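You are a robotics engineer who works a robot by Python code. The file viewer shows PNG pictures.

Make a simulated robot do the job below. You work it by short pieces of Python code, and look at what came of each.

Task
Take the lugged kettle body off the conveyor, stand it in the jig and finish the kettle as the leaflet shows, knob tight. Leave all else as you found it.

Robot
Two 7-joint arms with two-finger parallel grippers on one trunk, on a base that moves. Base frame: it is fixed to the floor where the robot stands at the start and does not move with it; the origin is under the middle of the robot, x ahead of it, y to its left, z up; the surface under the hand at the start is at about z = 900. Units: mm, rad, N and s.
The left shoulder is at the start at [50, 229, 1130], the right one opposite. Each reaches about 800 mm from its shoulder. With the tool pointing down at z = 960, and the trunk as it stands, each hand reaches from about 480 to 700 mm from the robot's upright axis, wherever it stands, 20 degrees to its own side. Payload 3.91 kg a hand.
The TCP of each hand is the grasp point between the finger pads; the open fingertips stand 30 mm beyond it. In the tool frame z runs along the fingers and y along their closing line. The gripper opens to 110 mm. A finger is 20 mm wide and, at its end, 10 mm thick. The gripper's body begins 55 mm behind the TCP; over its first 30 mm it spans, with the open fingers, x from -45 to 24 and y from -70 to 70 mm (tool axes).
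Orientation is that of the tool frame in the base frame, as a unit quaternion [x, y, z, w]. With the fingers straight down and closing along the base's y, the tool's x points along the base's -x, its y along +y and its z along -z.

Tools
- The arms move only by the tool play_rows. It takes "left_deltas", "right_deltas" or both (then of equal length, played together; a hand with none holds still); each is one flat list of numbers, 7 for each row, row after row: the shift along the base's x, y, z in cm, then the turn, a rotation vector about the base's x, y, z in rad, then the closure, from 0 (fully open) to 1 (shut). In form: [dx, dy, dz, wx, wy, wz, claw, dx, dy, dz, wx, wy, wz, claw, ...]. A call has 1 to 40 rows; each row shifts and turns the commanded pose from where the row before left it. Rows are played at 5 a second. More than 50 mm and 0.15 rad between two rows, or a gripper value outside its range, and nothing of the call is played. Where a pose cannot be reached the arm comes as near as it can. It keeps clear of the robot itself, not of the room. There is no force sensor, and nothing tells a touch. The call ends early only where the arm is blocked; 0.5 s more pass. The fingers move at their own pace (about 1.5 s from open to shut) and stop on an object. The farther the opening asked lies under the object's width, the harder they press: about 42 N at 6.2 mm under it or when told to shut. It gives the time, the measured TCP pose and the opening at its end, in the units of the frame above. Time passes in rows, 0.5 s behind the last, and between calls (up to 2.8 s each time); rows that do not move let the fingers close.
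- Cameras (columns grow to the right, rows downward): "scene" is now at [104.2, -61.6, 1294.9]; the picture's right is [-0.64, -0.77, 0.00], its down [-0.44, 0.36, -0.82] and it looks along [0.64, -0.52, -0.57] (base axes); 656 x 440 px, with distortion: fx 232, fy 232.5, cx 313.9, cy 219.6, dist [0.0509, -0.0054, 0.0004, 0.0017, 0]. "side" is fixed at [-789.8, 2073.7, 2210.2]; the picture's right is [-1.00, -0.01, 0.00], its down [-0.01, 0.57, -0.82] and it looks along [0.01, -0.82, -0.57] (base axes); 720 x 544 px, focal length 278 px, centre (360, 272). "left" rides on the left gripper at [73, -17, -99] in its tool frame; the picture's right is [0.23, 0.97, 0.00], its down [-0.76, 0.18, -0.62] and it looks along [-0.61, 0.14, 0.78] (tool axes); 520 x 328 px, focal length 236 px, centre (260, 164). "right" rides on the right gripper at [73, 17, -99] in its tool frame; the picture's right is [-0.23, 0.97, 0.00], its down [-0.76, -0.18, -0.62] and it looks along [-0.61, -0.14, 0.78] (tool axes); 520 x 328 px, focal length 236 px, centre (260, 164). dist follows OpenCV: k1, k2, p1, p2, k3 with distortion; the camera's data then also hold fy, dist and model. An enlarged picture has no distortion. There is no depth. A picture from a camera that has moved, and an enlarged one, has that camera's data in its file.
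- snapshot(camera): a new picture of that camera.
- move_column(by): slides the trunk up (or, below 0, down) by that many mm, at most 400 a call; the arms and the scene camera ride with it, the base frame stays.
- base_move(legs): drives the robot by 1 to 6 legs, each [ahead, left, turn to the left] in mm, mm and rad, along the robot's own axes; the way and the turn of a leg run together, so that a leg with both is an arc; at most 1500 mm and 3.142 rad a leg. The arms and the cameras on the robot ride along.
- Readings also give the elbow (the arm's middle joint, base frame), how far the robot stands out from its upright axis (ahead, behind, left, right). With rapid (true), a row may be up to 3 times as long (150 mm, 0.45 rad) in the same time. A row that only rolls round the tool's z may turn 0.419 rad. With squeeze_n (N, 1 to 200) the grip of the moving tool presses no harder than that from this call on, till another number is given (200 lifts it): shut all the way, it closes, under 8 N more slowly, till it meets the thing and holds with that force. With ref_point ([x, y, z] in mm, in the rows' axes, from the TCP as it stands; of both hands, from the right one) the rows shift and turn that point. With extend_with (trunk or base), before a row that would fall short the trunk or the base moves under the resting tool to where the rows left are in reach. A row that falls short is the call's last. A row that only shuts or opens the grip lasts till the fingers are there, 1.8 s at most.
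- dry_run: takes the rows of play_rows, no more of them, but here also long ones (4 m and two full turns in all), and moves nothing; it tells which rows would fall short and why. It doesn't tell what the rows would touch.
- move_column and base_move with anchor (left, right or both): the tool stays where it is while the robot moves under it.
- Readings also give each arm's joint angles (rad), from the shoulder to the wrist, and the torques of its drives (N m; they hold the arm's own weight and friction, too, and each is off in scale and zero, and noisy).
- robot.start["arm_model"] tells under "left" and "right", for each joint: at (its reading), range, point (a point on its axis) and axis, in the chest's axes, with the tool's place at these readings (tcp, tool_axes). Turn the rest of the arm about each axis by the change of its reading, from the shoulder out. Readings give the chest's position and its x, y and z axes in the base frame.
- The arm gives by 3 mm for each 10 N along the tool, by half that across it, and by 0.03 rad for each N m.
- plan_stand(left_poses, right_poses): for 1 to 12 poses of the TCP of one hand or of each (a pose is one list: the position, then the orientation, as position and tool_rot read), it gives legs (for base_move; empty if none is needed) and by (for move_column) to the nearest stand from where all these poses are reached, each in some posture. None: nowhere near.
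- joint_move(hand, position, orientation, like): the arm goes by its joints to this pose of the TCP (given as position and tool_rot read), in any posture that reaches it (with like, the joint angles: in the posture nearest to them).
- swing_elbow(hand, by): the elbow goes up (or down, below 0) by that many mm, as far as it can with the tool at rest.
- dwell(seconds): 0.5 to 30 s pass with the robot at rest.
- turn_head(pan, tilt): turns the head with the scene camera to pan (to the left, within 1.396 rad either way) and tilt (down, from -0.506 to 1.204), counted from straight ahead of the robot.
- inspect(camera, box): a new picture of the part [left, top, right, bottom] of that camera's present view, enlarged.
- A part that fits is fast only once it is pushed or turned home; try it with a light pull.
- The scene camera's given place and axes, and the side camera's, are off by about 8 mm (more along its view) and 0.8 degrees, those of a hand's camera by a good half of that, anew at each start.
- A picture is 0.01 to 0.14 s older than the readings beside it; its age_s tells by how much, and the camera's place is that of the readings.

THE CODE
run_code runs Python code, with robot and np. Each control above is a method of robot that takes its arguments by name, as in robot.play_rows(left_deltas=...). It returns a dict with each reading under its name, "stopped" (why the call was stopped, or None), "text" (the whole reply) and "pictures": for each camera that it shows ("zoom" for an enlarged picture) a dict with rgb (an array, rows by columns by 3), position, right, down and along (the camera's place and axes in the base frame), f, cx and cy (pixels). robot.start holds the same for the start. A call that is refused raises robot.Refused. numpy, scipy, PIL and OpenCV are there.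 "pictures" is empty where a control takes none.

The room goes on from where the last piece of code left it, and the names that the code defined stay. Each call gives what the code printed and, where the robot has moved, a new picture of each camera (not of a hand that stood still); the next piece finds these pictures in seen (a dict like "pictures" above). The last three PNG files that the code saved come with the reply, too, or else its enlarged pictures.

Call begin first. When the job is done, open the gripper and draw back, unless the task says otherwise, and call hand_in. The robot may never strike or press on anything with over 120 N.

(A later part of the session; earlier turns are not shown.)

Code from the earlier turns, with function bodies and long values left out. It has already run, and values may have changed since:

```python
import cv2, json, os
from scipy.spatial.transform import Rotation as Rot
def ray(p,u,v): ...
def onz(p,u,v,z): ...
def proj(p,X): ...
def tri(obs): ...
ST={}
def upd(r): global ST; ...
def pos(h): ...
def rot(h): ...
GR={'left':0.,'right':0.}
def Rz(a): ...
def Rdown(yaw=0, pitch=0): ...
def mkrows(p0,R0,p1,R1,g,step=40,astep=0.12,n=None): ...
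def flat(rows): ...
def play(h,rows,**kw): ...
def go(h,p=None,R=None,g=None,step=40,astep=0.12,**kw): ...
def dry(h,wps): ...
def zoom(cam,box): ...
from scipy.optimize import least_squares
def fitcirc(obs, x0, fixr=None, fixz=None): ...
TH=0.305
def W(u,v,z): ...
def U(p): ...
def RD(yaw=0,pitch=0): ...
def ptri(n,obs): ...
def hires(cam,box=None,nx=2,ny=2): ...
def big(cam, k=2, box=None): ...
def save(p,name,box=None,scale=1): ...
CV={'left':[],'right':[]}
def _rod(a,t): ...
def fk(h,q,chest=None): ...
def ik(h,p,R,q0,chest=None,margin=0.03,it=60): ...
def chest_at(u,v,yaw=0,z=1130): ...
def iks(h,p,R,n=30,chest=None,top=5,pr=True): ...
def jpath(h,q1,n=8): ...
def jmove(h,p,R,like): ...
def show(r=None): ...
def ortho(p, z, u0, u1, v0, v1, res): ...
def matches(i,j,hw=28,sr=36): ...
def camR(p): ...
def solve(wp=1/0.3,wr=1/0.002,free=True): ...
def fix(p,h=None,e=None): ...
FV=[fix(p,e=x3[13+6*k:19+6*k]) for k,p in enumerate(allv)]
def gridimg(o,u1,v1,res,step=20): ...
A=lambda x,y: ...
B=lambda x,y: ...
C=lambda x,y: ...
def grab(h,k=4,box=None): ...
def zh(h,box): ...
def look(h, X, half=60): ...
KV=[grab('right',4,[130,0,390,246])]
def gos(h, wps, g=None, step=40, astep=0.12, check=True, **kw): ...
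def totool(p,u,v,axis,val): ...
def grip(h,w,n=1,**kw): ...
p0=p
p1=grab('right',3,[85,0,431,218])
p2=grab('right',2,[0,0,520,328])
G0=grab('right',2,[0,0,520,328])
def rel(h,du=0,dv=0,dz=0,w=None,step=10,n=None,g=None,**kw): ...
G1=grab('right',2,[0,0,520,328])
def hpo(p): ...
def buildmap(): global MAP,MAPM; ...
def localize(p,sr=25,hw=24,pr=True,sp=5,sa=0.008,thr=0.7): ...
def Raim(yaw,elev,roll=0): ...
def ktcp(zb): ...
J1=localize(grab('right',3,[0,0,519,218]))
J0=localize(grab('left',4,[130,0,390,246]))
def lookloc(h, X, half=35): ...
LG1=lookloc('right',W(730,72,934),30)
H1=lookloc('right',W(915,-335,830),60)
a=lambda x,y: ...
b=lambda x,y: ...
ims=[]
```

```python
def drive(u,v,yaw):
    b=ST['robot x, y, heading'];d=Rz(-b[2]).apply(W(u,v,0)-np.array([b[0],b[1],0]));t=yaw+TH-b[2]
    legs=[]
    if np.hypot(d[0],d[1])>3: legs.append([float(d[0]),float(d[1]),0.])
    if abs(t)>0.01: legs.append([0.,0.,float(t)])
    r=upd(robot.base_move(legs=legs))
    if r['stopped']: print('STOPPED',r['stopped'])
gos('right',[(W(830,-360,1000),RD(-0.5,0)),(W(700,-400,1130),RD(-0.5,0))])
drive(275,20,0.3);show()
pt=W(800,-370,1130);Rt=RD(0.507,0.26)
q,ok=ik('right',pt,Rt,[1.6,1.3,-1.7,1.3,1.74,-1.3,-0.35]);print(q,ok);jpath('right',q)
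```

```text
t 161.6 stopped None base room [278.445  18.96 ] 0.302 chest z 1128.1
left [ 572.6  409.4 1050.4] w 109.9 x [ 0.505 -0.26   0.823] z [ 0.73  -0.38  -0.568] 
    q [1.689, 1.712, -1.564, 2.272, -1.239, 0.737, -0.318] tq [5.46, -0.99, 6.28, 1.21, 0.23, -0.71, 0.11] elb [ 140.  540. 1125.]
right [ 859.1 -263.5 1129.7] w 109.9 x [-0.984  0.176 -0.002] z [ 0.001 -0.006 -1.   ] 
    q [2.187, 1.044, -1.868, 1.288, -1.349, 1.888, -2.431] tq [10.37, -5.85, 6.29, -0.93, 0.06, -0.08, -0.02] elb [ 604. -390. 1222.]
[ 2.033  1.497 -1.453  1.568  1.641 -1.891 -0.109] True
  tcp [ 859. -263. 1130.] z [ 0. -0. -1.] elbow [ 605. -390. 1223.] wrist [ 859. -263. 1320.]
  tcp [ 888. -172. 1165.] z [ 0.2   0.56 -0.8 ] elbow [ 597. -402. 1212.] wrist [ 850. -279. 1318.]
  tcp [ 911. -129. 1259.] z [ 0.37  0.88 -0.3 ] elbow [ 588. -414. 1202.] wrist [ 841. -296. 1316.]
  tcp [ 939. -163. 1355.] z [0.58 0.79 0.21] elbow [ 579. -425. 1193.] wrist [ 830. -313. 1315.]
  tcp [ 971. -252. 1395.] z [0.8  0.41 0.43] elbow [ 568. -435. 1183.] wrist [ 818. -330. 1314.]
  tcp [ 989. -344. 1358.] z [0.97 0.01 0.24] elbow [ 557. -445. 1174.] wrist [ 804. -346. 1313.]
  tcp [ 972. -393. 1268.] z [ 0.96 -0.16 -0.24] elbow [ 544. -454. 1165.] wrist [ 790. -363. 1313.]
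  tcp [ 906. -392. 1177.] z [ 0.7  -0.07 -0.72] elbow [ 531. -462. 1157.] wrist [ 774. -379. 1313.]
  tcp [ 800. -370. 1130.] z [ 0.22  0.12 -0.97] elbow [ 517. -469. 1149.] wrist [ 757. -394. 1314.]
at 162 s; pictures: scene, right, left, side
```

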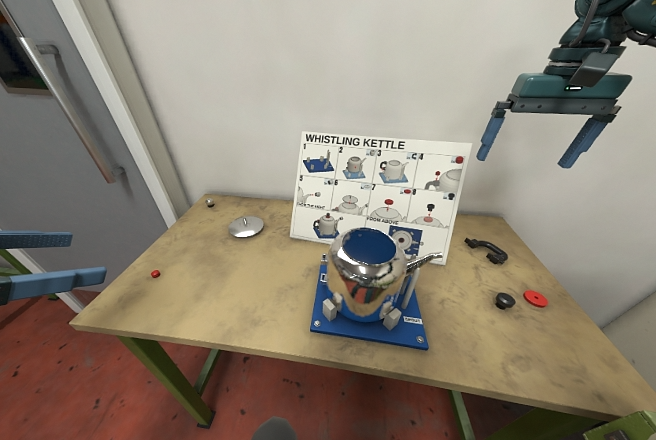

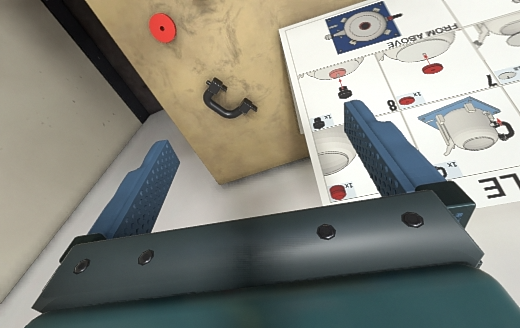

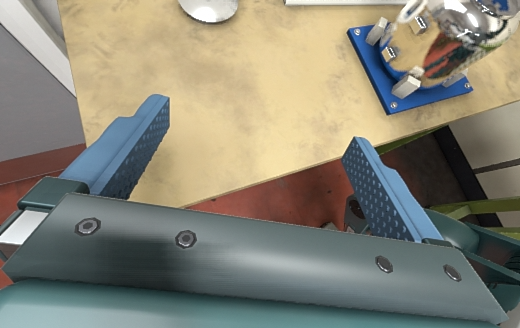

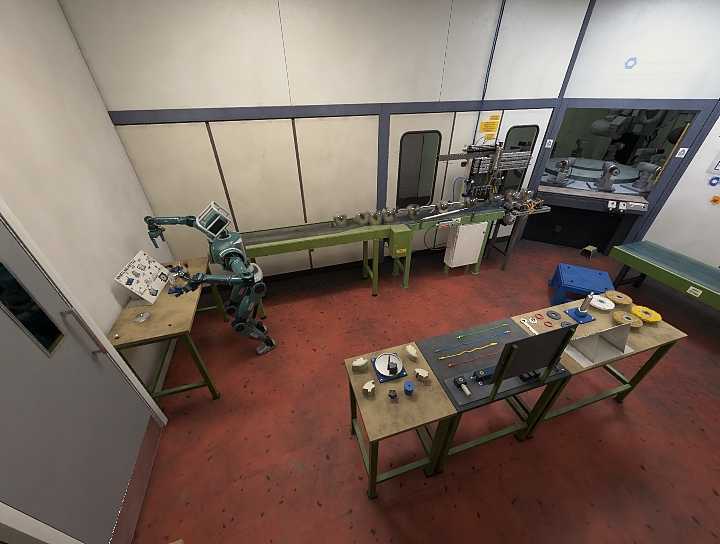

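```python
gos('right',[(W(770,-330,1130),RD(-0.5,0))])
def jq(h,q):
    p,R,_,_=fk(h,q);return jmove(h,p,Rot.from_matrix(R),q)
q0=np.array(ST['right_joint angles']);qm=(q0+q)/2;qm[5]=-0.15
jpath('right',qm,4)
jq('right',qm);show()
jpath('right',q,4)
jmove('right',pt,Rt,q);show()
```

```text
tcp [ 770. -329. 1131.] z [ 0.  0. -1.] elbow [ 531. -456. 1188.] wrist [ 770. -330. 1321.]
  tcp [ 813. -223. 1172.] z [ 0.22  0.59 -0.77] elbow [ 532. -457. 1182.] wrist [ 770. -336. 1319.]
  tcp [ 844. -172. 1276.] z [ 0.39  0.89 -0.22] elbow [ 532. -459. 1176.] wrist [ 770. -342. 1318.]
  tcp [ 882. -209. 1377.] z [0.59 0.74 0.32] elbow [ 531. -460. 1170.] wrist [ 769. -350. 1316.]
  tcp [ 926. -306. 1407.] z [0.83 0.27 0.48] elbow [ 529. -462. 1164.] wrist [ 768. -358. 1315.]
t 165.9 stopped None base room [278.475  19.055] 0.302 chest z 1128.6
left [ 572.9  409.6 1051.1] w 109.9 x [ 0.505 -0.26   0.823] z [ 0.73  -0.38  -0.568] 
    q [1.686, 1.712, -1.567, 2.274, -1.241, 0.731, -0.321] tq [5.41, -0.73, 6.12, 1.45, 0.27, -0.83, 0.07] elb [ 140.  540. 1127.]
right [ 925.5 -306.6 1407.5] w 109.9 x [-0.214 -0.65   0.729] z [0.829 0.273 0.487] 
    q [2.272, 1.435, -1.758, 1.599, 0.059, -0.147, -1.014] tq [7.51, -8.8, 6.72, -0.69, -0.09, 0.11, -0.05] elb [ 528. -462. 1166.]
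  tcp [ 927. -306. 1404.] z [0.83 0.27 0.49] elbow [ 529. -462. 1165.] wrist [ 769. -358. 1312.]
  tcp [ 950. -384. 1360.] z [ 0.96 -0.1   0.25] elbow [ 527. -464. 1161.] wrist [ 767. -366. 1313.]
  tcp [ 944. -419. 1267.] z [ 0.94 -0.23 -0.24] elbow [ 524. -466. 1157.] wrist [ 765. -375. 1313.]
  tcp [ 892. -404. 1177.] z [ 0.69 -0.1  -0.72] elbow [ 521. -467. 1153.] wrist [ 762. -384. 1314.]
  tcp [ 801. -370. 1131.] z [ 0.22  0.12 -0.97] elbow [ 518. -469. 1150.] wrist [ 758. -394. 1314.]
t 168.7 stopped None base room [278.475  19.055] 0.302 chest z 1128.9
left [ 573.   409.7 1051. ] w 109.9 x [ 0.505 -0.26   0.823] z [ 0.73  -0.38  -0.568] 
    q [1.688, 1.712, -1.564, 2.272, -1.241, 0.735, -0.319] tq [5.39, -0.6, 6.2, 1.35, 0.29, -0.81, 0.08] elb [ 142.  542. 1125.]
right [ 800.3 -369.3 1130.6] w 109.9 x [-0.845 -0.47  -0.256] z [ 0.222  0.126 -0.967] 
    q [2.086, 1.497, -1.511, 1.567, 1.646, -1.887, -0.108] tq [5.93, -6.54, 6.17, 0.08, -0.06, 0.27, 0.02] elb [ 517. -469. 1150.]
at 169 s; pictures: scene, right, side
```

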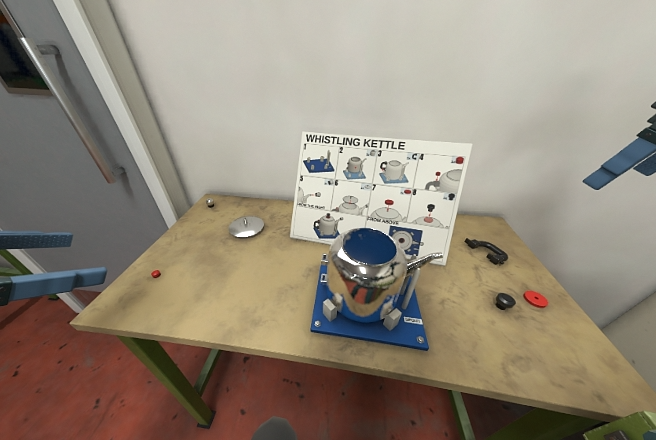

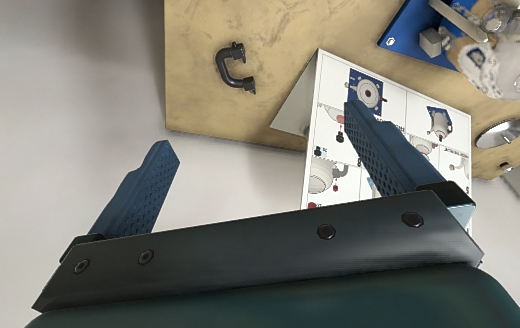

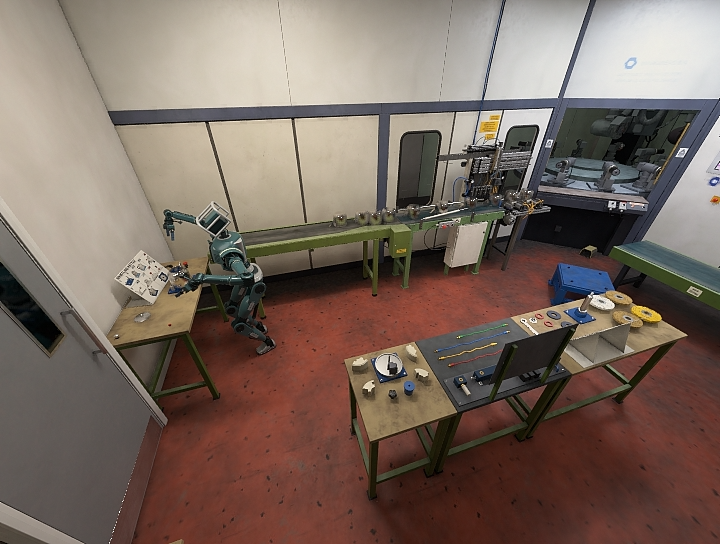

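```python
gos('right',[(W(880,-360,1000),RD(0.507,0.1)),(W(950,-345,930),RD(0.507,-0.05))]);upd(robot.dwell(seconds=0.6));show()
H2=lookloc('right',W(925,-345,830),55);save(H2,'a',scale=2)
gos('right',[(W(915,-350,915),RD(1.6,0.0))]);upd(robot.dwell(seconds=0.6));show()
H3=lookloc('right',W(925,-345,830),55);save(H3,'b',scale=2)
```

```text
t 171.2 stopped None base room [278.475  19.055] 0.302 chest z 1128.4
left [ 573.   409.7 1051.1] w 109.9 x [ 0.505 -0.26   0.823] z [ 0.73  -0.38  -0.568] 
    q [1.677, 1.712, -1.553, 2.272, -1.237, 0.735, -0.319] tq [5.62, -0.59, 6.0, 1.28, 0.26, -0.86, 0.08] elb [ 142.  542. 1125.]
right [ 951.  -346.   928.8] w 109.9 x [-0.873 -0.486  0.048] z [-0.042 -0.024 -0.999] 
    q [1.627, 0.895, -1.766, 0.675, 1.693, -1.546, -0.433] tq [12.89, -0.35, 4.24, -0.79, -0.04, -0.07, 0.03] elb [ 658. -343. 1135.]
loc n 30 shift [0.28 1.69 0.19] rot mrad [-3.2 -3.2 -1.3] res 0.084
t 174.2 stopped None base room [278.475  19.055] 0.302 chest z 1130.4
left [ 573.   409.7 1051.1] w 109.9 x [ 0.505 -0.26   0.823] z [ 0.73  -0.38  -0.568] 
    q [1.674, 1.714, -1.557, 2.274, -1.241, 0.73, -0.321] tq [5.35, -0.52, 6.23, 1.28, 0.29, -0.82, 0.07] elb [ 141.  538. 1128.]
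right [ 912.6 -349.6  916.8] w 109.9 x [ 0.029 -1.    -0.   ] z [ 0.007  0.    -1.   ] 
    q [1.609, 1.122, -1.723, 1.058, 1.642, -1.471, -1.365] tq [10.84, -1.24, 5.9, -0.77, -0.04, -0.02, 0.03] elb [ 615. -402. 1134.]
loc n 36 shift [0.1  1.75 1.24] rot mrad [0.8 0.5 0.2] res 0.085
at 174 s; pictures: scene, right, side, a.png, b.png
```

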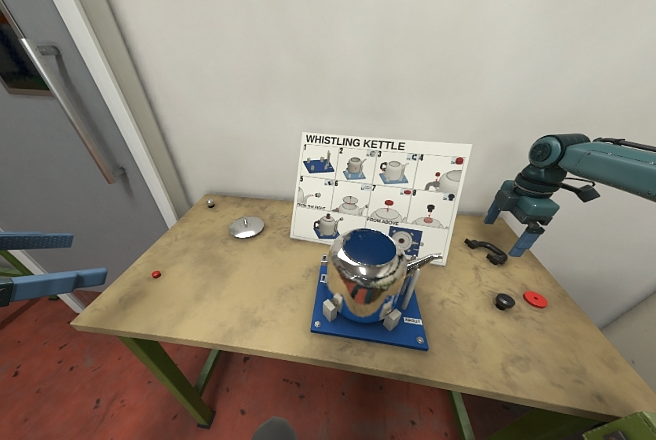

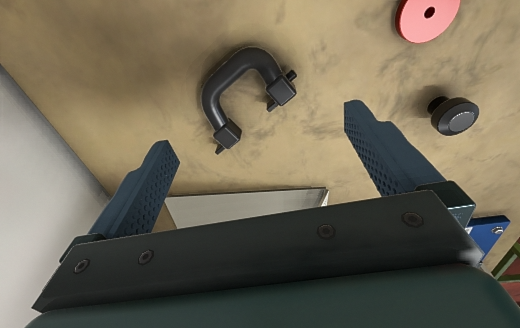

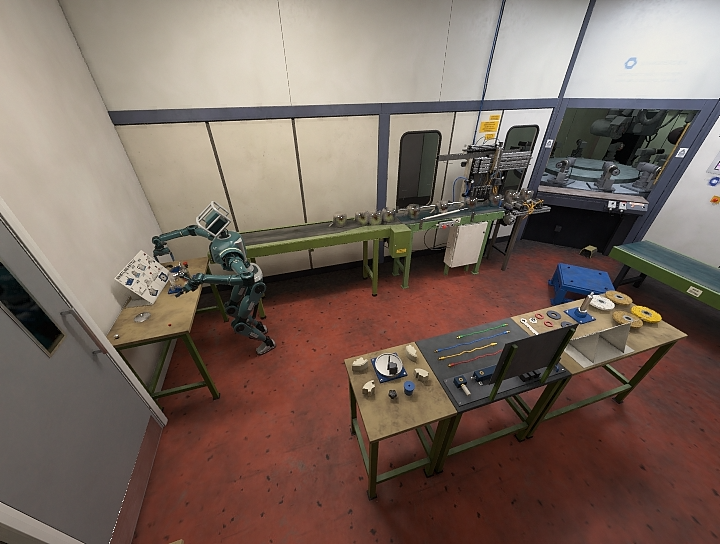

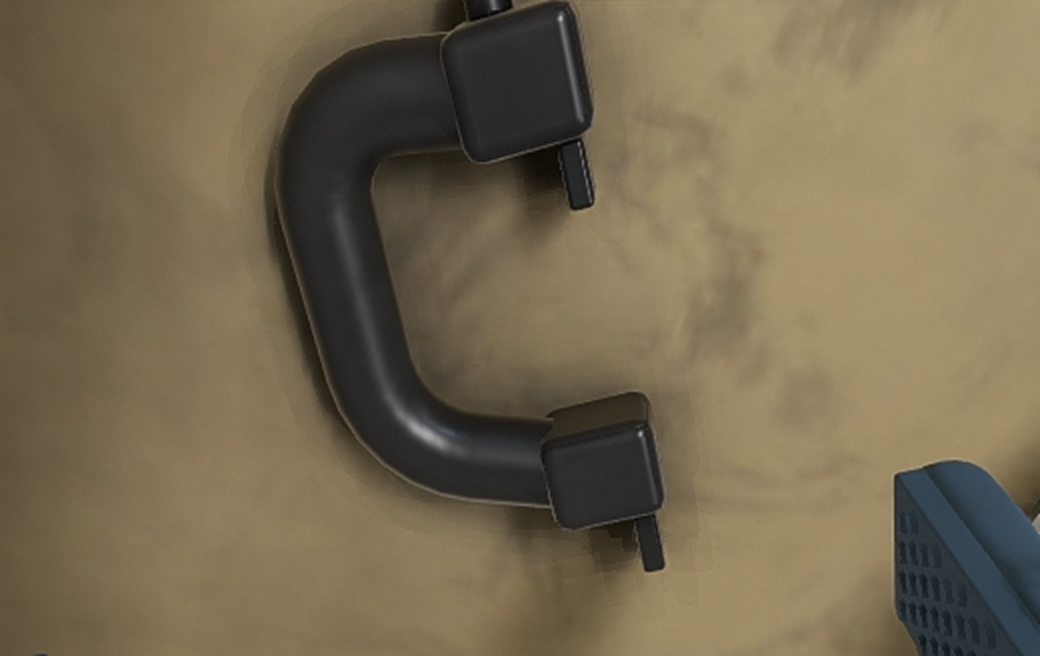

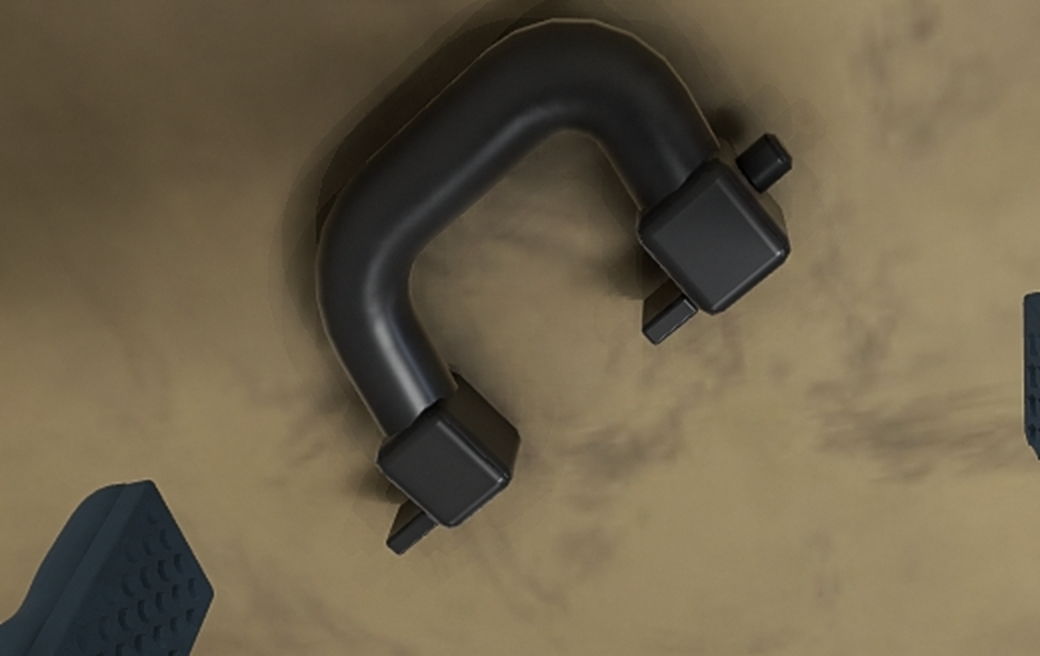

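```python
h1=lambda x,y:(H1,x/2,y/2);h2=lambda x,y:(H2,x/2,y/2);h3=lambda x,y:(H3,x/2,y/2)
ut_in=ptri('up tongue tip top, kettle side',[h2(594,205),h3(655,344),h1(473,320)])
ut_out=ptri('up tongue tip top, bar side',[h2(571,210),h3(644,331),h1(467,333)])
lt_in=ptri('low tongue tip top, kettle side',[h2(664,568),h3(400,554)])
lt_out=ptri('low tongue tip top, bar side',[h2(646,571),h3(387,543)])
pin=ptri('pin tip',[h1(276,298),h3(781,148)])
a_=(ut_in+ut_out-lt_in-lt_out)/2;print(np.linalg.norm(a_),U(a_/np.linalg.norm(a_)))
def boxedges(c0,c1):
    E=[];c=[c0,c1]
    for ax in range(3):
        for i in(0,1):
            for j in(0,1):
                p=[0,0,0];o=[k for k in range(3) if k!=ax];p[o[0]]=c[i][o[0]];p[o[1]]=c[j][o[1]]
                q=list(p);p[ax]=c0[ax];q[ax]=c1[ax];E.append((p,q))
    return E
def draw(p,segs,scale=2,col=(0,255,0),img=None,box=None):
    im=img if img is not None else cv2.resize(p['rgb'],None,fx=scale,fy=scale,interpolation=cv2.INTER_CUBIC)
    im=np.ascontiguousarray(im)
    for s in segs:
        q=(proj(p,np.array(s))*scale-0.5)*16
        if np.abs(q).max()>1e6: continue
        cv2.polylines(im,[q.round().astype(np.int32)],False,col,1,cv2.LINE_AA,4)
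    return im
def gam(p,g=0.55):
    q=dict(p);q['rgb']=(255*(p['rgb']/255.)**g).astype(np.uint8);return q
HM=dict(t=4.,w=14.,L=11.,b0=-3.5,b1=15.5,h=18.,wn=10.,sp=62.,bp=8.,hp=8.,rp=3.5,bb=38.,rb=8.)
def circ(c,e1,e2,r,n=48): 
    t=np.linspace(0,2*np.pi,n+1)[:,None];return np.array(c)+r*(np.cos(t)*np.array(e1)+np.sin(t)*np.array(e2))
def hsegs(T,M=None):
    M=M or HM;S=[]
    for a0 in(0,-M['sp']):
        S+=boxedges([a0-M['L'],-M['t']/2,-M['w']/2],[a0,M['t']/2,M['w']/2])+boxedges([a0,M['b0'],-M['wn']],[a0+M['h'],M['b1'],M['wn']])
    S+=[circ([M['h']+d,M['bp'],0],[0,1,0],[0,0,1],M['rp']) for d in(0,M['hp'])]
    S+=[[[-5,M['bb']+s*M['rb'],0],[-40,M['bb']+s*M['rb'],0]] for s in(-1,1)]
    return [T[1].apply(np.array(s,float))+T[0] for s in S]
av=a_/np.linalg.norm(a_);av[2]=0;av/=np.linalg.norm(av);nv=np.array([0,0,1.]);bv=np.cross(nv,av)
HT=((ut_in+ut_out)/2+av*HM['L']-nv*HM['w']/2,Rot.from_matrix(np.stack([av,bv,nv],1)))
print(U(HT[0]),HT[1].inv().apply(pin-HT[0]))
for p,n in((H1,'a'),(H2,'b'),(H3,'c')): save(draw(gam(p),hsegs(HT)),n)
```

```text
up tongue tip top, kettle side room [ 903.021 -339.191  837.702] [0.3, 0.1, 0.2]
up tongue tip top, bar side room [ 904.593 -341.867  837.315] [0.3, 0.2, 0.1]
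low tongue tip top, kettle side room [ 957.86  -306.145  837.165] [0.0, 0.0]
low tongue tip top, bar side room [ 959.364 -309.19   837.311] [0.0, 0.0]
pin tip room [ 878.664 -364.628  831.235] [0.1, 0.1]
63.90231194281513 [-0.858 -0.514  0.004]
[ 894.373 -346.185  830.509] [22.957  7.739  0.726]
at 174 s; pictures: a.png, b.png, c.png
```

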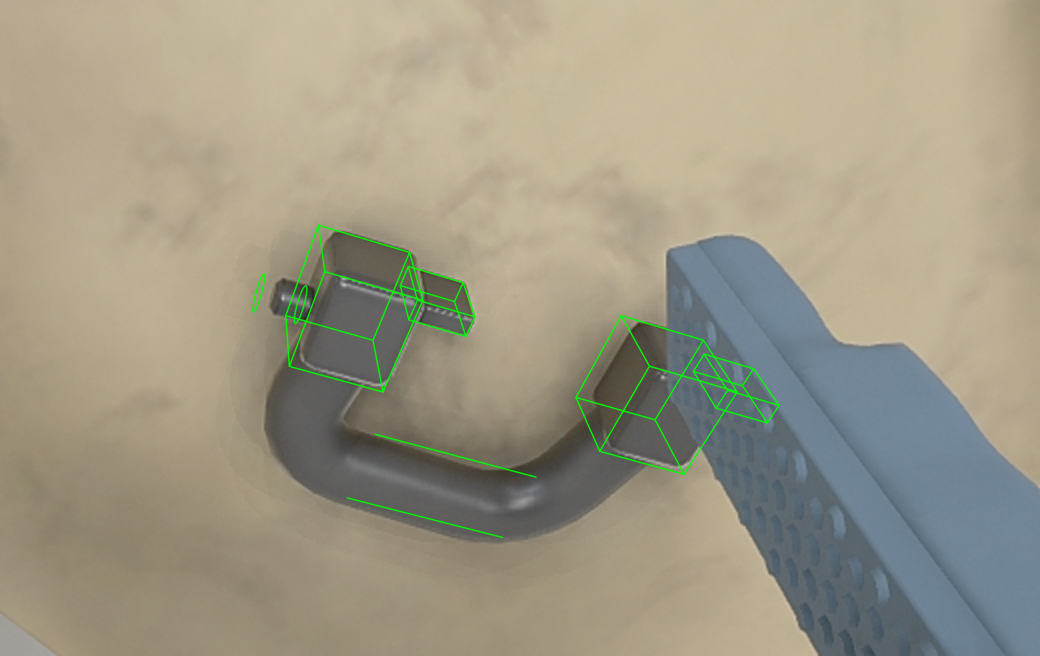

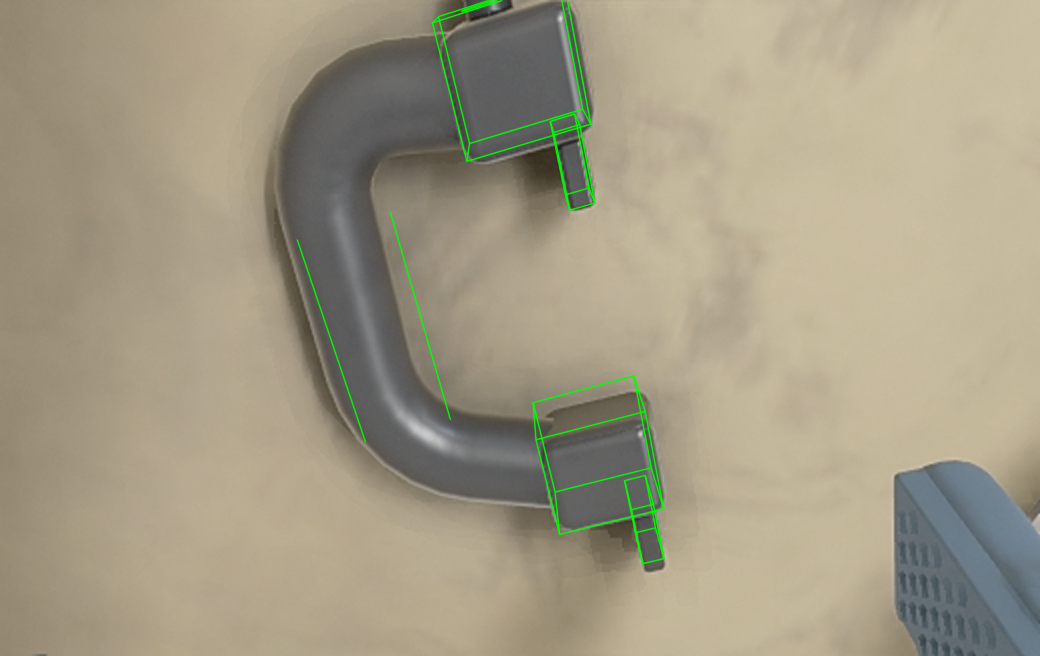

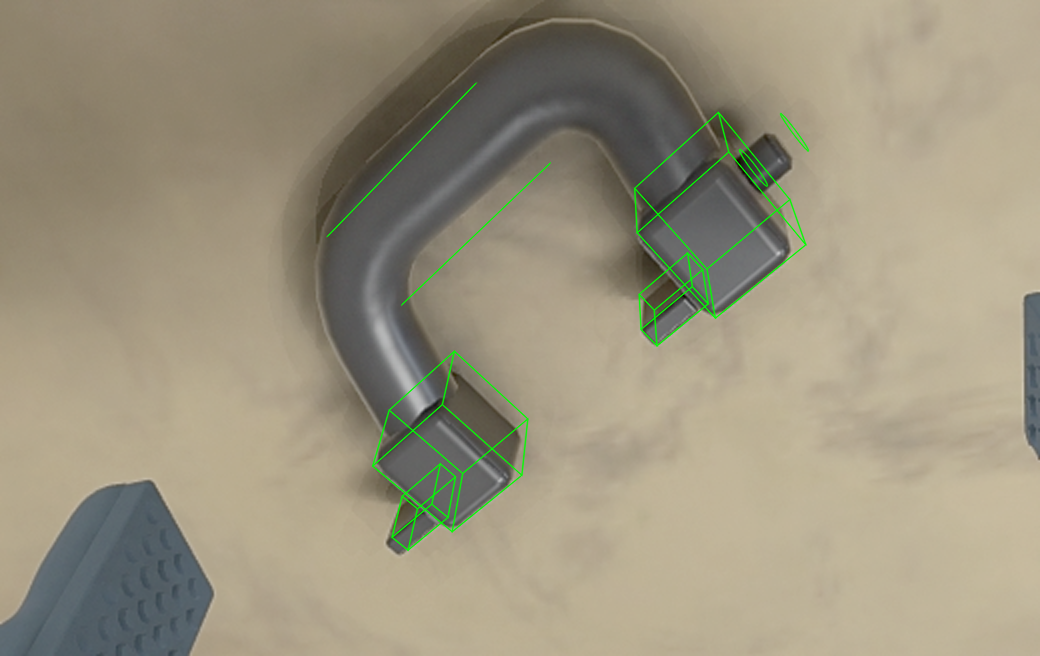

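```python
HM=dict(t=3.6,w=14.,L=11.,L2=13.,b0=-3.,b1=15.,h=16.,wn=10.,sp=62.,bp=7.7,hp=7.,rp=3.,bb=41.,rb=7.5)
def hsegs(T,M=None):
    M=M or HM;S=[]
    for a0,L in((0,M['L']),(-M['sp'],M['L2'])):
        S+=boxedges([a0-L,-M['t']/2,-M['w']/2],[a0,M['t']/2,M['w']/2])+boxedges([a0,M['b0'],-M['wn']],[a0+M['h'],M['b1'],M['wn']])
    S+=[circ([M['h']+d,M['bp'],0],[0,1,0],[0,0,1],M['rp']) for d in(0,M['hp'])]
    S+=[[[-5,M['bb']+s*M['rb'],0],[-38,M['bb']+s*M['rb'],0]] for s in(-1,1)]
    return [T[1].apply(np.array(s,float))+T[0] for s in S]
ims=[draw(gam(p),hsegs(HT))[:600,230:830] for p in (H1,H2,H3)]
save(np.hstack(ims),'a')
def tproj(p,X): return proj(p,p['R'].apply(np.atleast_2d(X))+p['tcp'])
obs=[(KV[1],110,[(1,1,778,310),(-1,1,778,397),(1,-1,247,421),(-1,-1,285,488)]),(p0,50.6,[(1,1,627,340),(1,-1,379,394),(-1,-1,408,467)])]
def f(x):
    r=[]
    for p,w,cs in obs:
        for sx,sy,u,v in cs: r+=list(tproj(p,[x[0]+sx*x[4],x[1]+sy*(w/2+x[3]),x[2]+30])[0]-[u,v])
    return r
s=least_squares(f,[0,0,0,0,10.]);print(s.x,s.fun.round(1))
```

```text
[-0.766 -1.924  2.076  1.389  9.654] [-0.6  3.8  0.5  0.1  0.8  4.3  0.8  5.3  0.2 -3.8 -1.2 -4.3 -0.6 -5.3]
at 174 s; pictures: a.png
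```

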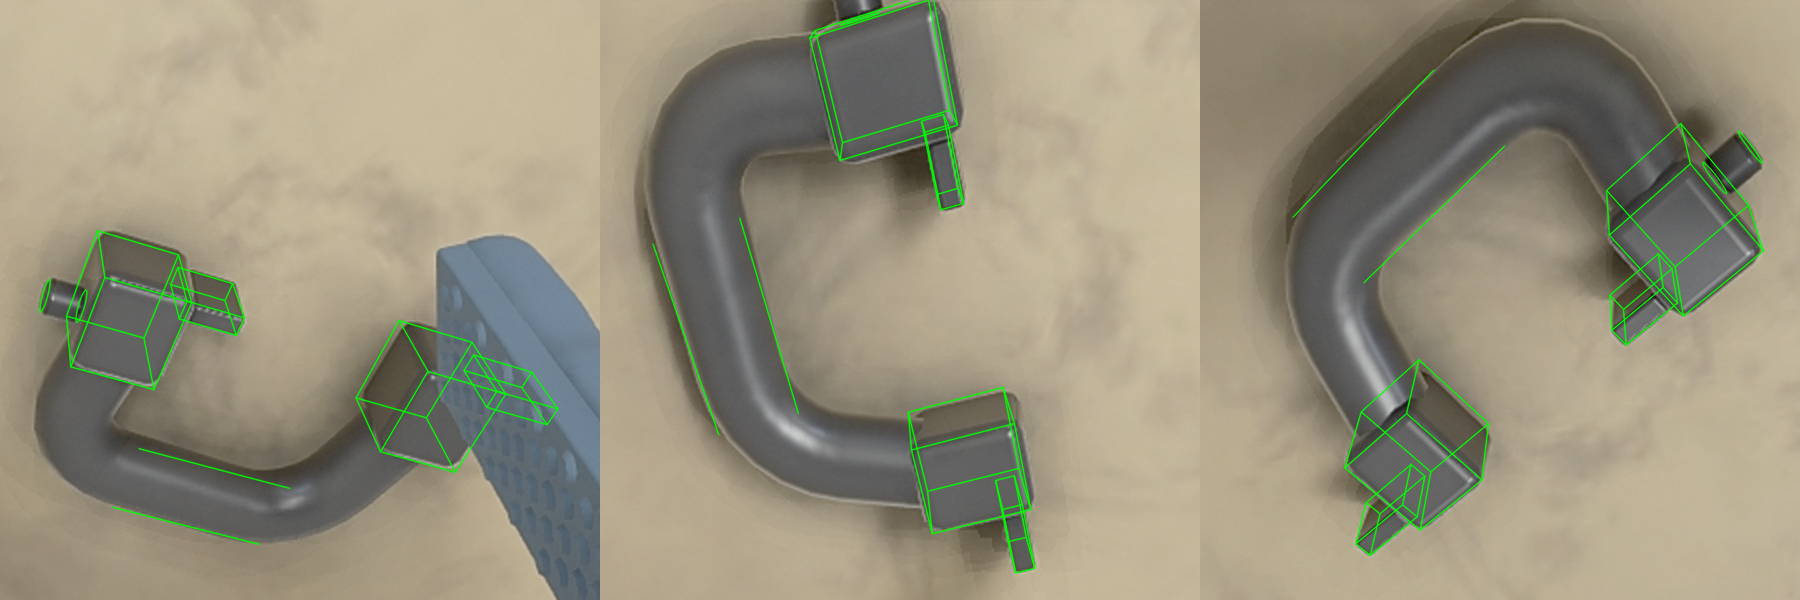

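```python
for p in [KV[1],KV[2],KV[3],p0,p1,p2,G0,G1,H1,H2,H3]+FV[8:11]:
    print(p['R'].inv().apply(p['position']-p['tcp']),p['R'].inv().apply(p['along']),p['R'].inv().apply(p['right']),p['f'],p['cx'],p['cy'])
for w in (110,70,36):
    grip('right',w);upd(robot.dwell(seconds=0.5))
    globals()['F%d'%w]=zh('right',[130,60,390,224])
save(np.vstack([F110['rgb'],F70['rgb'],F36['rgb']]),'a',scale=1.5);print(ST['right_width'])
```

```text
[ 77.143  18.46  -99.226] [-0.602 -0.133  0.787] [-0.225  0.974 -0.008] 711.0 526.0 492.9
[  74.893   19.88  -101.133] [-0.602 -0.132  0.787] [-0.223  0.975 -0.007] 711.0 526.0 492.9
[  76.613   19.817 -100.324] [-0.602 -0.133  0.787] [-0.226  0.974 -0.008] 711.0 526.0 492.9
[  75.948   17.755 -100.791] [-0.602 -0.131  0.788] [-0.225  0.974 -0.011] 711.0 526.0 492.9
[  76.154   17.577 -100.674] [-0.603 -0.13   0.787] [-0.222  0.975 -0.009] 711.0 526.0 492.9
[  74.858   18.11  -100.058] [-0.604 -0.131  0.786] [-0.222  0.975 -0.007] 473.1 520.0 328.0
[  75.45    18.676 -100.123] [-0.602 -0.13   0.788] [-0.223  0.975 -0.009] 473.1 520.0 328.0
[  75.348   18.328 -101.028] [-0.601 -0.131  0.789] [-0.223  0.975 -0.008] 473.1 520.0 328.0
[  76.894   20.375 -101.389] [-0.603 -0.132  0.786] [-0.221  0.975 -0.007] 594.2 123.1 279.6
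[  78.334   20.118 -100.268] [-0.604 -0.131  0.786] [-0.225  0.974 -0.011] 569.4 245.6 385.5
[ 77.486  20.616 -98.933] [-0.602 -0.133  0.787] [-0.226  0.974 -0.009] 585.7 304.6 300.2
[  76.657   20.978 -100.879] [-0.602 -0.135  0.787] [-0.226  0.974 -0.006] 711.0 781.5 492.9
[  75.997   19.093 -100.431] [-0.603 -0.132  0.787] [-0.225  0.974 -0.009] 711.0 781.5 492.9
[  76.838   19.896 -100.707] [-0.604 -0.133  0.786] [-0.225  0.974 -0.008] 711.0 781.5 492.9
35.9
at 178 s; pictures: scene, right, side, a.png
```

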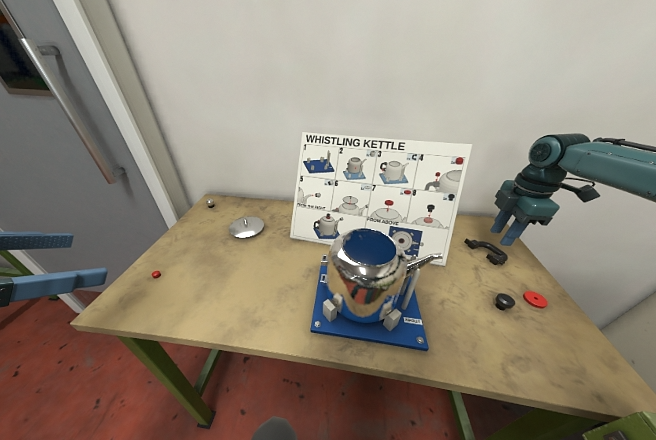

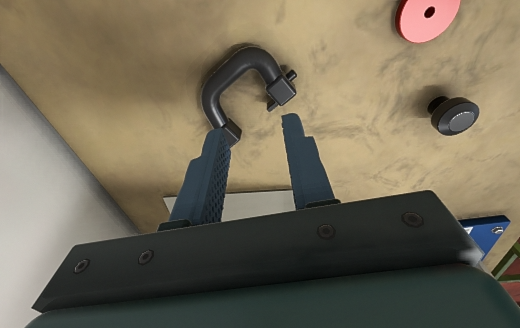

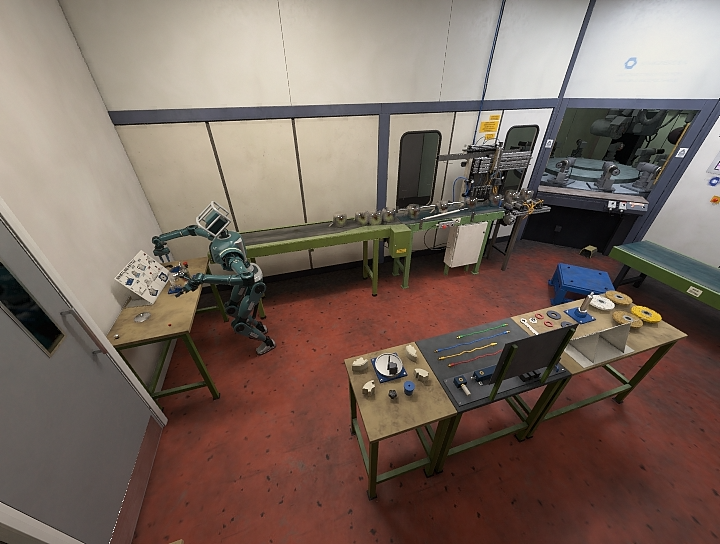

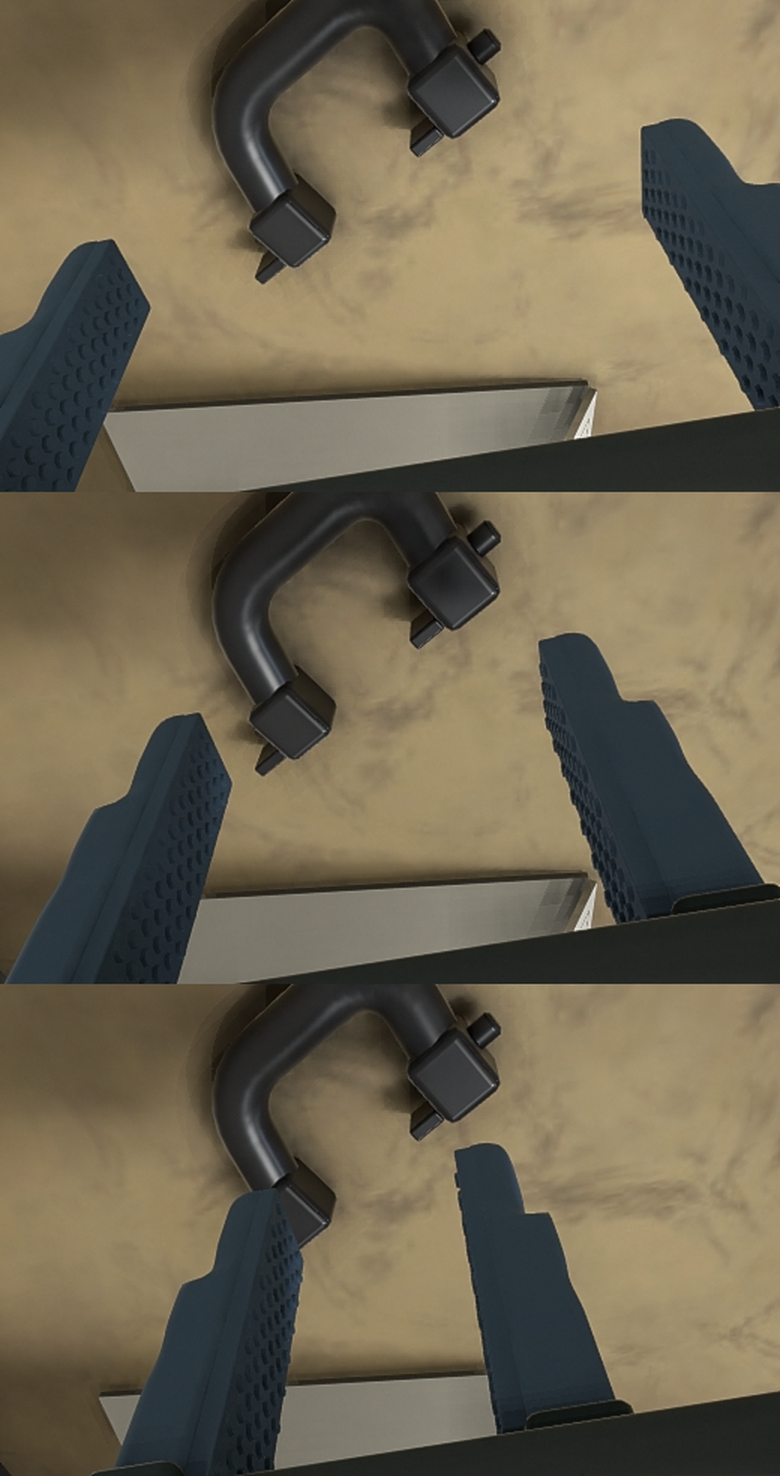

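```python
RCT={}
for h,ps in(('right',[fix(p) for p in CV['right']]+[KV[1],KV[2],KV[3],p0,p2,G0]),('left',[fix(p) for p in CV['left']])):
    RCT[h]=Rot.from_matrix([p['R'].inv().as_matrix()@camR(p) for p in ps]).mean()
    d=np.array([p['R'].inv().apply(p['position']-p['tcp']) for p in ps]);print(h,d.mean(0),d.std(0))
def cproj(h,c,p,X):
    d=RCT[h].inv().apply(np.array(X)-c);return np.array([p['cx']+p['f']*d[0]/d[2],p['cy']+p['f']*d[1]/d[2]])
obsR=[(F110,109.9,1.5,[(1,1,641,127),(-1,1,641,211),(1,-1,112,239),(-1,-1,150,307)]),(F70,70,1.5,[(1,1,539,149),(1,-1,200,220),(-1,-1,232,291)]),(F36,35.9,1.5,[(1,1,455,166),(1,-1,276,204)]),
 (KV[1],109.9,1,[(1,1,778,310),(-1,1,778,397),(1,-1,247,421),(-1,-1,285,488)]),(p0,50.6,1,[(1,1,627,340),(1,-1,379,394),(-1,-1,408,467)])]
def fingerfit(h,obs,c0):
    def f(x):
        r=[]
        for p,w,sc,cs in obs:
            for sx,sy,u,v in cs: r+=list(cproj(h,x[:3],p,[sx*x[4],sy*(w/2+x[3]),30])-np.array([u,v])/sc)
        return r
    s=least_squares(f,list(c0)+[0,10.]);print(s.x,s.fun.round(1));return s.x
xr=fingerfit('right',obsR,[76,19,-100])
gos('left',[(W(600,400,1050),rot('left'))])
for w in (110,70,36):
    grip('left',w);upd(robot.dwell(seconds=0.5));print(ST['left_width'])
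    globals()['FL%d'%w]=zh('left',[130,60,390,224])
save(np.vstack([FL110['rgb'],FL70['rgb'],FL36['rgb']]),'a',scale=1.5)
```

```text
right [  76.097   19.139 -100.48 ] [0.824 1.091 0.644]
left [ 72.628 -19.549 -95.67 ] [0.382 0.751 1.39 ]
[  76.719   19.901 -100.764    0.982    9.723] [ 0.   0.6  0.7  1.1  0.2  0.5  0.5  1.3 -0.2  0.4 -0.7  1.  -0.1  1.4 -0.6  1.  -0.3  0.8 -0.4 -1.5  0.6 -3.7  0.7 -0.4  1.3  1.9 -0.6  0.5 -1.  -1.   0.
 -1. ]
109.9
70.1
36.2
at 182 s; pictures: scene, left, side, a.png
```

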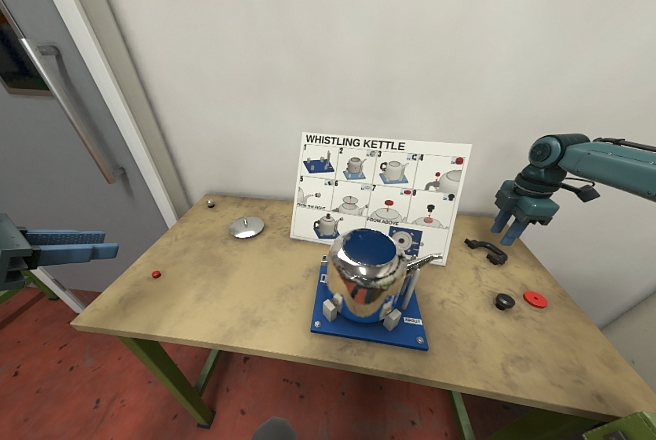

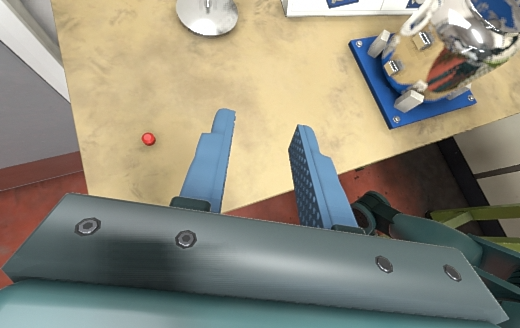

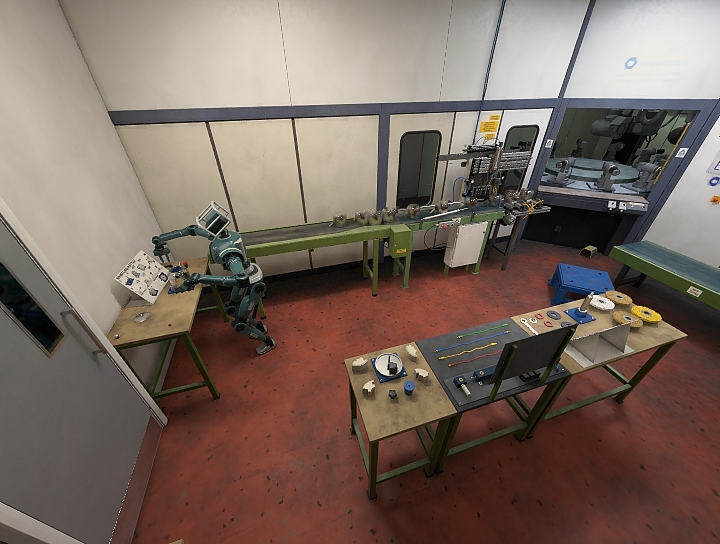

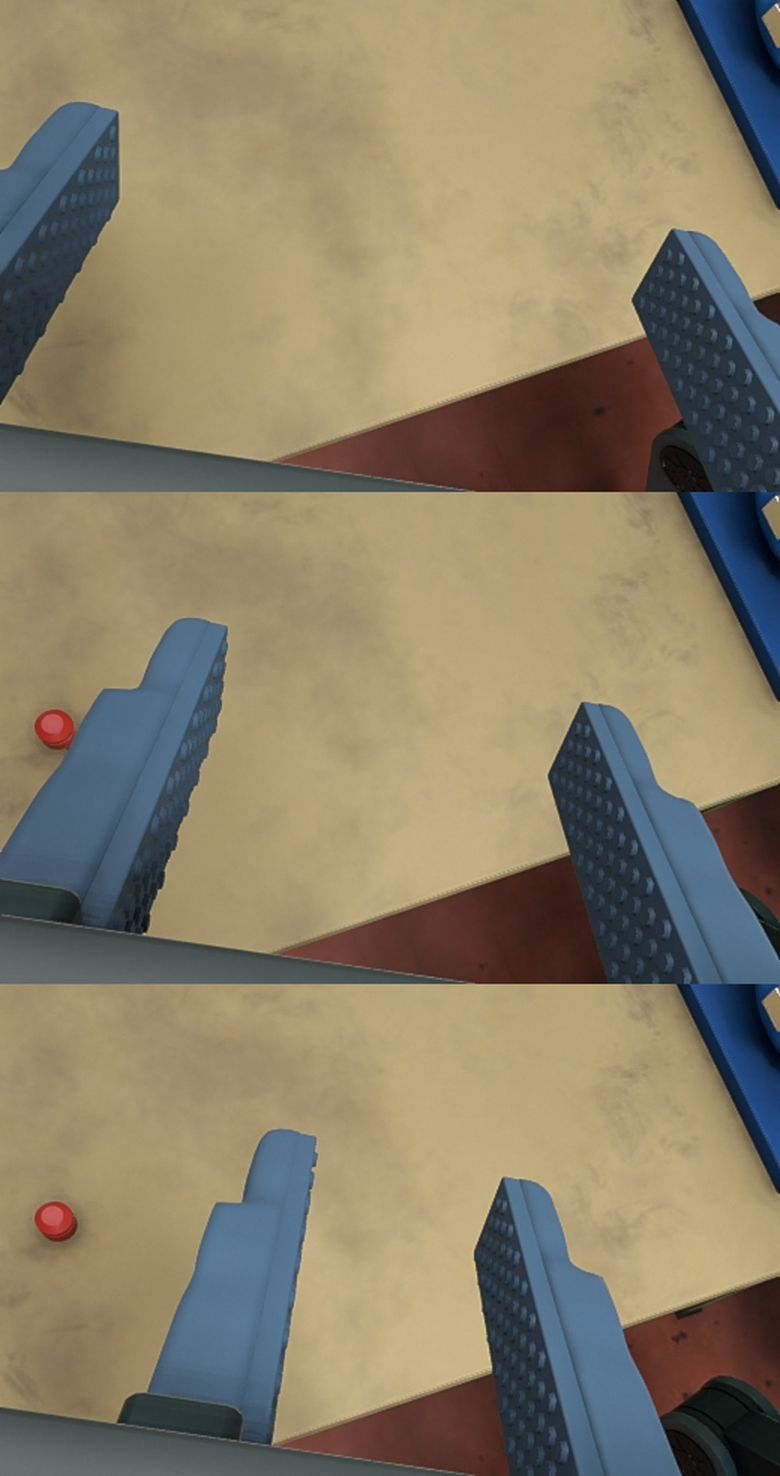

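```python
obsL=[(FL110,109.9,1.5,[(1,-1,119,111),(-1,-1,119,198),(1,1,673,229),(-1,1,632,300)]),(FL70,70.1,1.5,[(1,-1,227,134),(1,1,583,210),(-1,1,548,284)]),(FL36,36.2,1.5,[(1,-1,317,153),(1,1,504,193),(-1,1,474,271)])]
xl=fingerfit('left',obsL,[73,-19,-96])
CT={'right':xr[:3].copy(),'left':xl[:3].copy()}
def settool(p):
    h=p['cam'];R=Rot.from_matrix(camR(p))*RCT[h].inv();p['R']=R;p['tcp']=p['position']-R.apply(CT[h]);return p
_fix=fix
def fix(p,h=None,e=None): return settool(_fix(p,h,e))
def true(h,pr=True,**kw):
    return localize(grab(h,2,[0,0,520,328]),pr=pr,**kw)
def delta(h,dp,dR,step=10,astep=0.08,g=None,**kw):
    w=dR.as_rotvec();n=max(1,int(np.ceil(max(np.linalg.norm(dp)/step,np.linalg.norm(w)/astep))))
    return play(h,[list(np.array(dp)/n/10)+list(w/n)+[GR[h] if g is None else g]]*n,**kw)
def servo(h,p,R,it=2,tol=0.35,step=10,pr=True,**kw):
    for i in range(it+1):
        w=true(h,pr=False,**kw);dp=p-w['tcp'];dR=R*w['R'].inv()
        if pr: print(' err',U(dp).round(2),'mrad',(U(dR.as_rotvec())*1000).round(1),'loc' if 'e' in w else 'NOLOC')
        if i==it or (np.linalg.norm(dp)<tol and dR.magnitude()<0.003): return w
        delta(h,dp,dR,step);upd(robot.dwell(seconds=0.5))
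av,bv,nv=HT[1].as_matrix().T
phi=0.26
zt=-nv*np.cos(phi)-av*np.sin(phi);xt=av*np.cos(phi)-nv*np.sin(phi)
RG=Rot.from_matrix(np.stack([xt,np.cross(zt,xt),zt],1))
BAR=HT[0]+HT[1].apply([-20,41,0]);PG=BAR-zt*23.5
print(U(PG),'lowest tip',(PG+30*zt+10*xt)[2])
gos('right',[(PG+[0,0,30],RG)],step=15);upd(robot.dwell(seconds=0.5))
w=servo('right',PG+[0,0,30],RG);show()
save(draw(gam(w),hsegs(HT),1),'a')
```

```text
[ 72.593 -19.533 -94.996   0.744   9.592] [-0.3  0.3 -0.   1.7 -0.1 -0.4  0.3 -0.1  0.3  0.3 -0.  -0.4  0.3 -0.3 -0.3  0.1 -0.3 -0.2  0.4 -1.1]
[ 927.428 -374.171  853.219] lowest tip 821.6563969454652
 err [-0.16 -0.54 -0.38] mrad [-6.7 -4.5  1.5] loc
 err [-0.08 -0.17  0.6 ] mrad [0.4 4.8 1.3] loc
 err [-0.11  0.12  0.04] mrad [ 1.4 -1.8 -4.9] loc
t 187.4 stopped None base room [278.475  19.055] 0.302 chest z 1129.0
left [ 599.6  398.7 1051.1] w 36.2 x [ 0.505 -0.26   0.823] z [ 0.73  -0.38  -0.568] 
    q [1.658, 1.606, -1.546, 2.236, -1.319, 0.707, -0.222] tq [6.59, -0.41, 6.33, 1.38, 0.23, -0.81, 0.06] elb [ 174.  552. 1132.]
right [ 927.7 -375.   883.3] w 35.9 x [-0.827 -0.502 -0.254] z [ 0.216  0.134 -0.967] 
    q [1.503, 1.23, -1.695, 1.077, 1.751, -1.159, -0.435] tq [9.48, 1.15, 6.2, -0.62, 0.07, 0.17, 0.01] elb [ 591. -425. 1117.]
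at 187 s; pictures: scene, right, side, a.png
```

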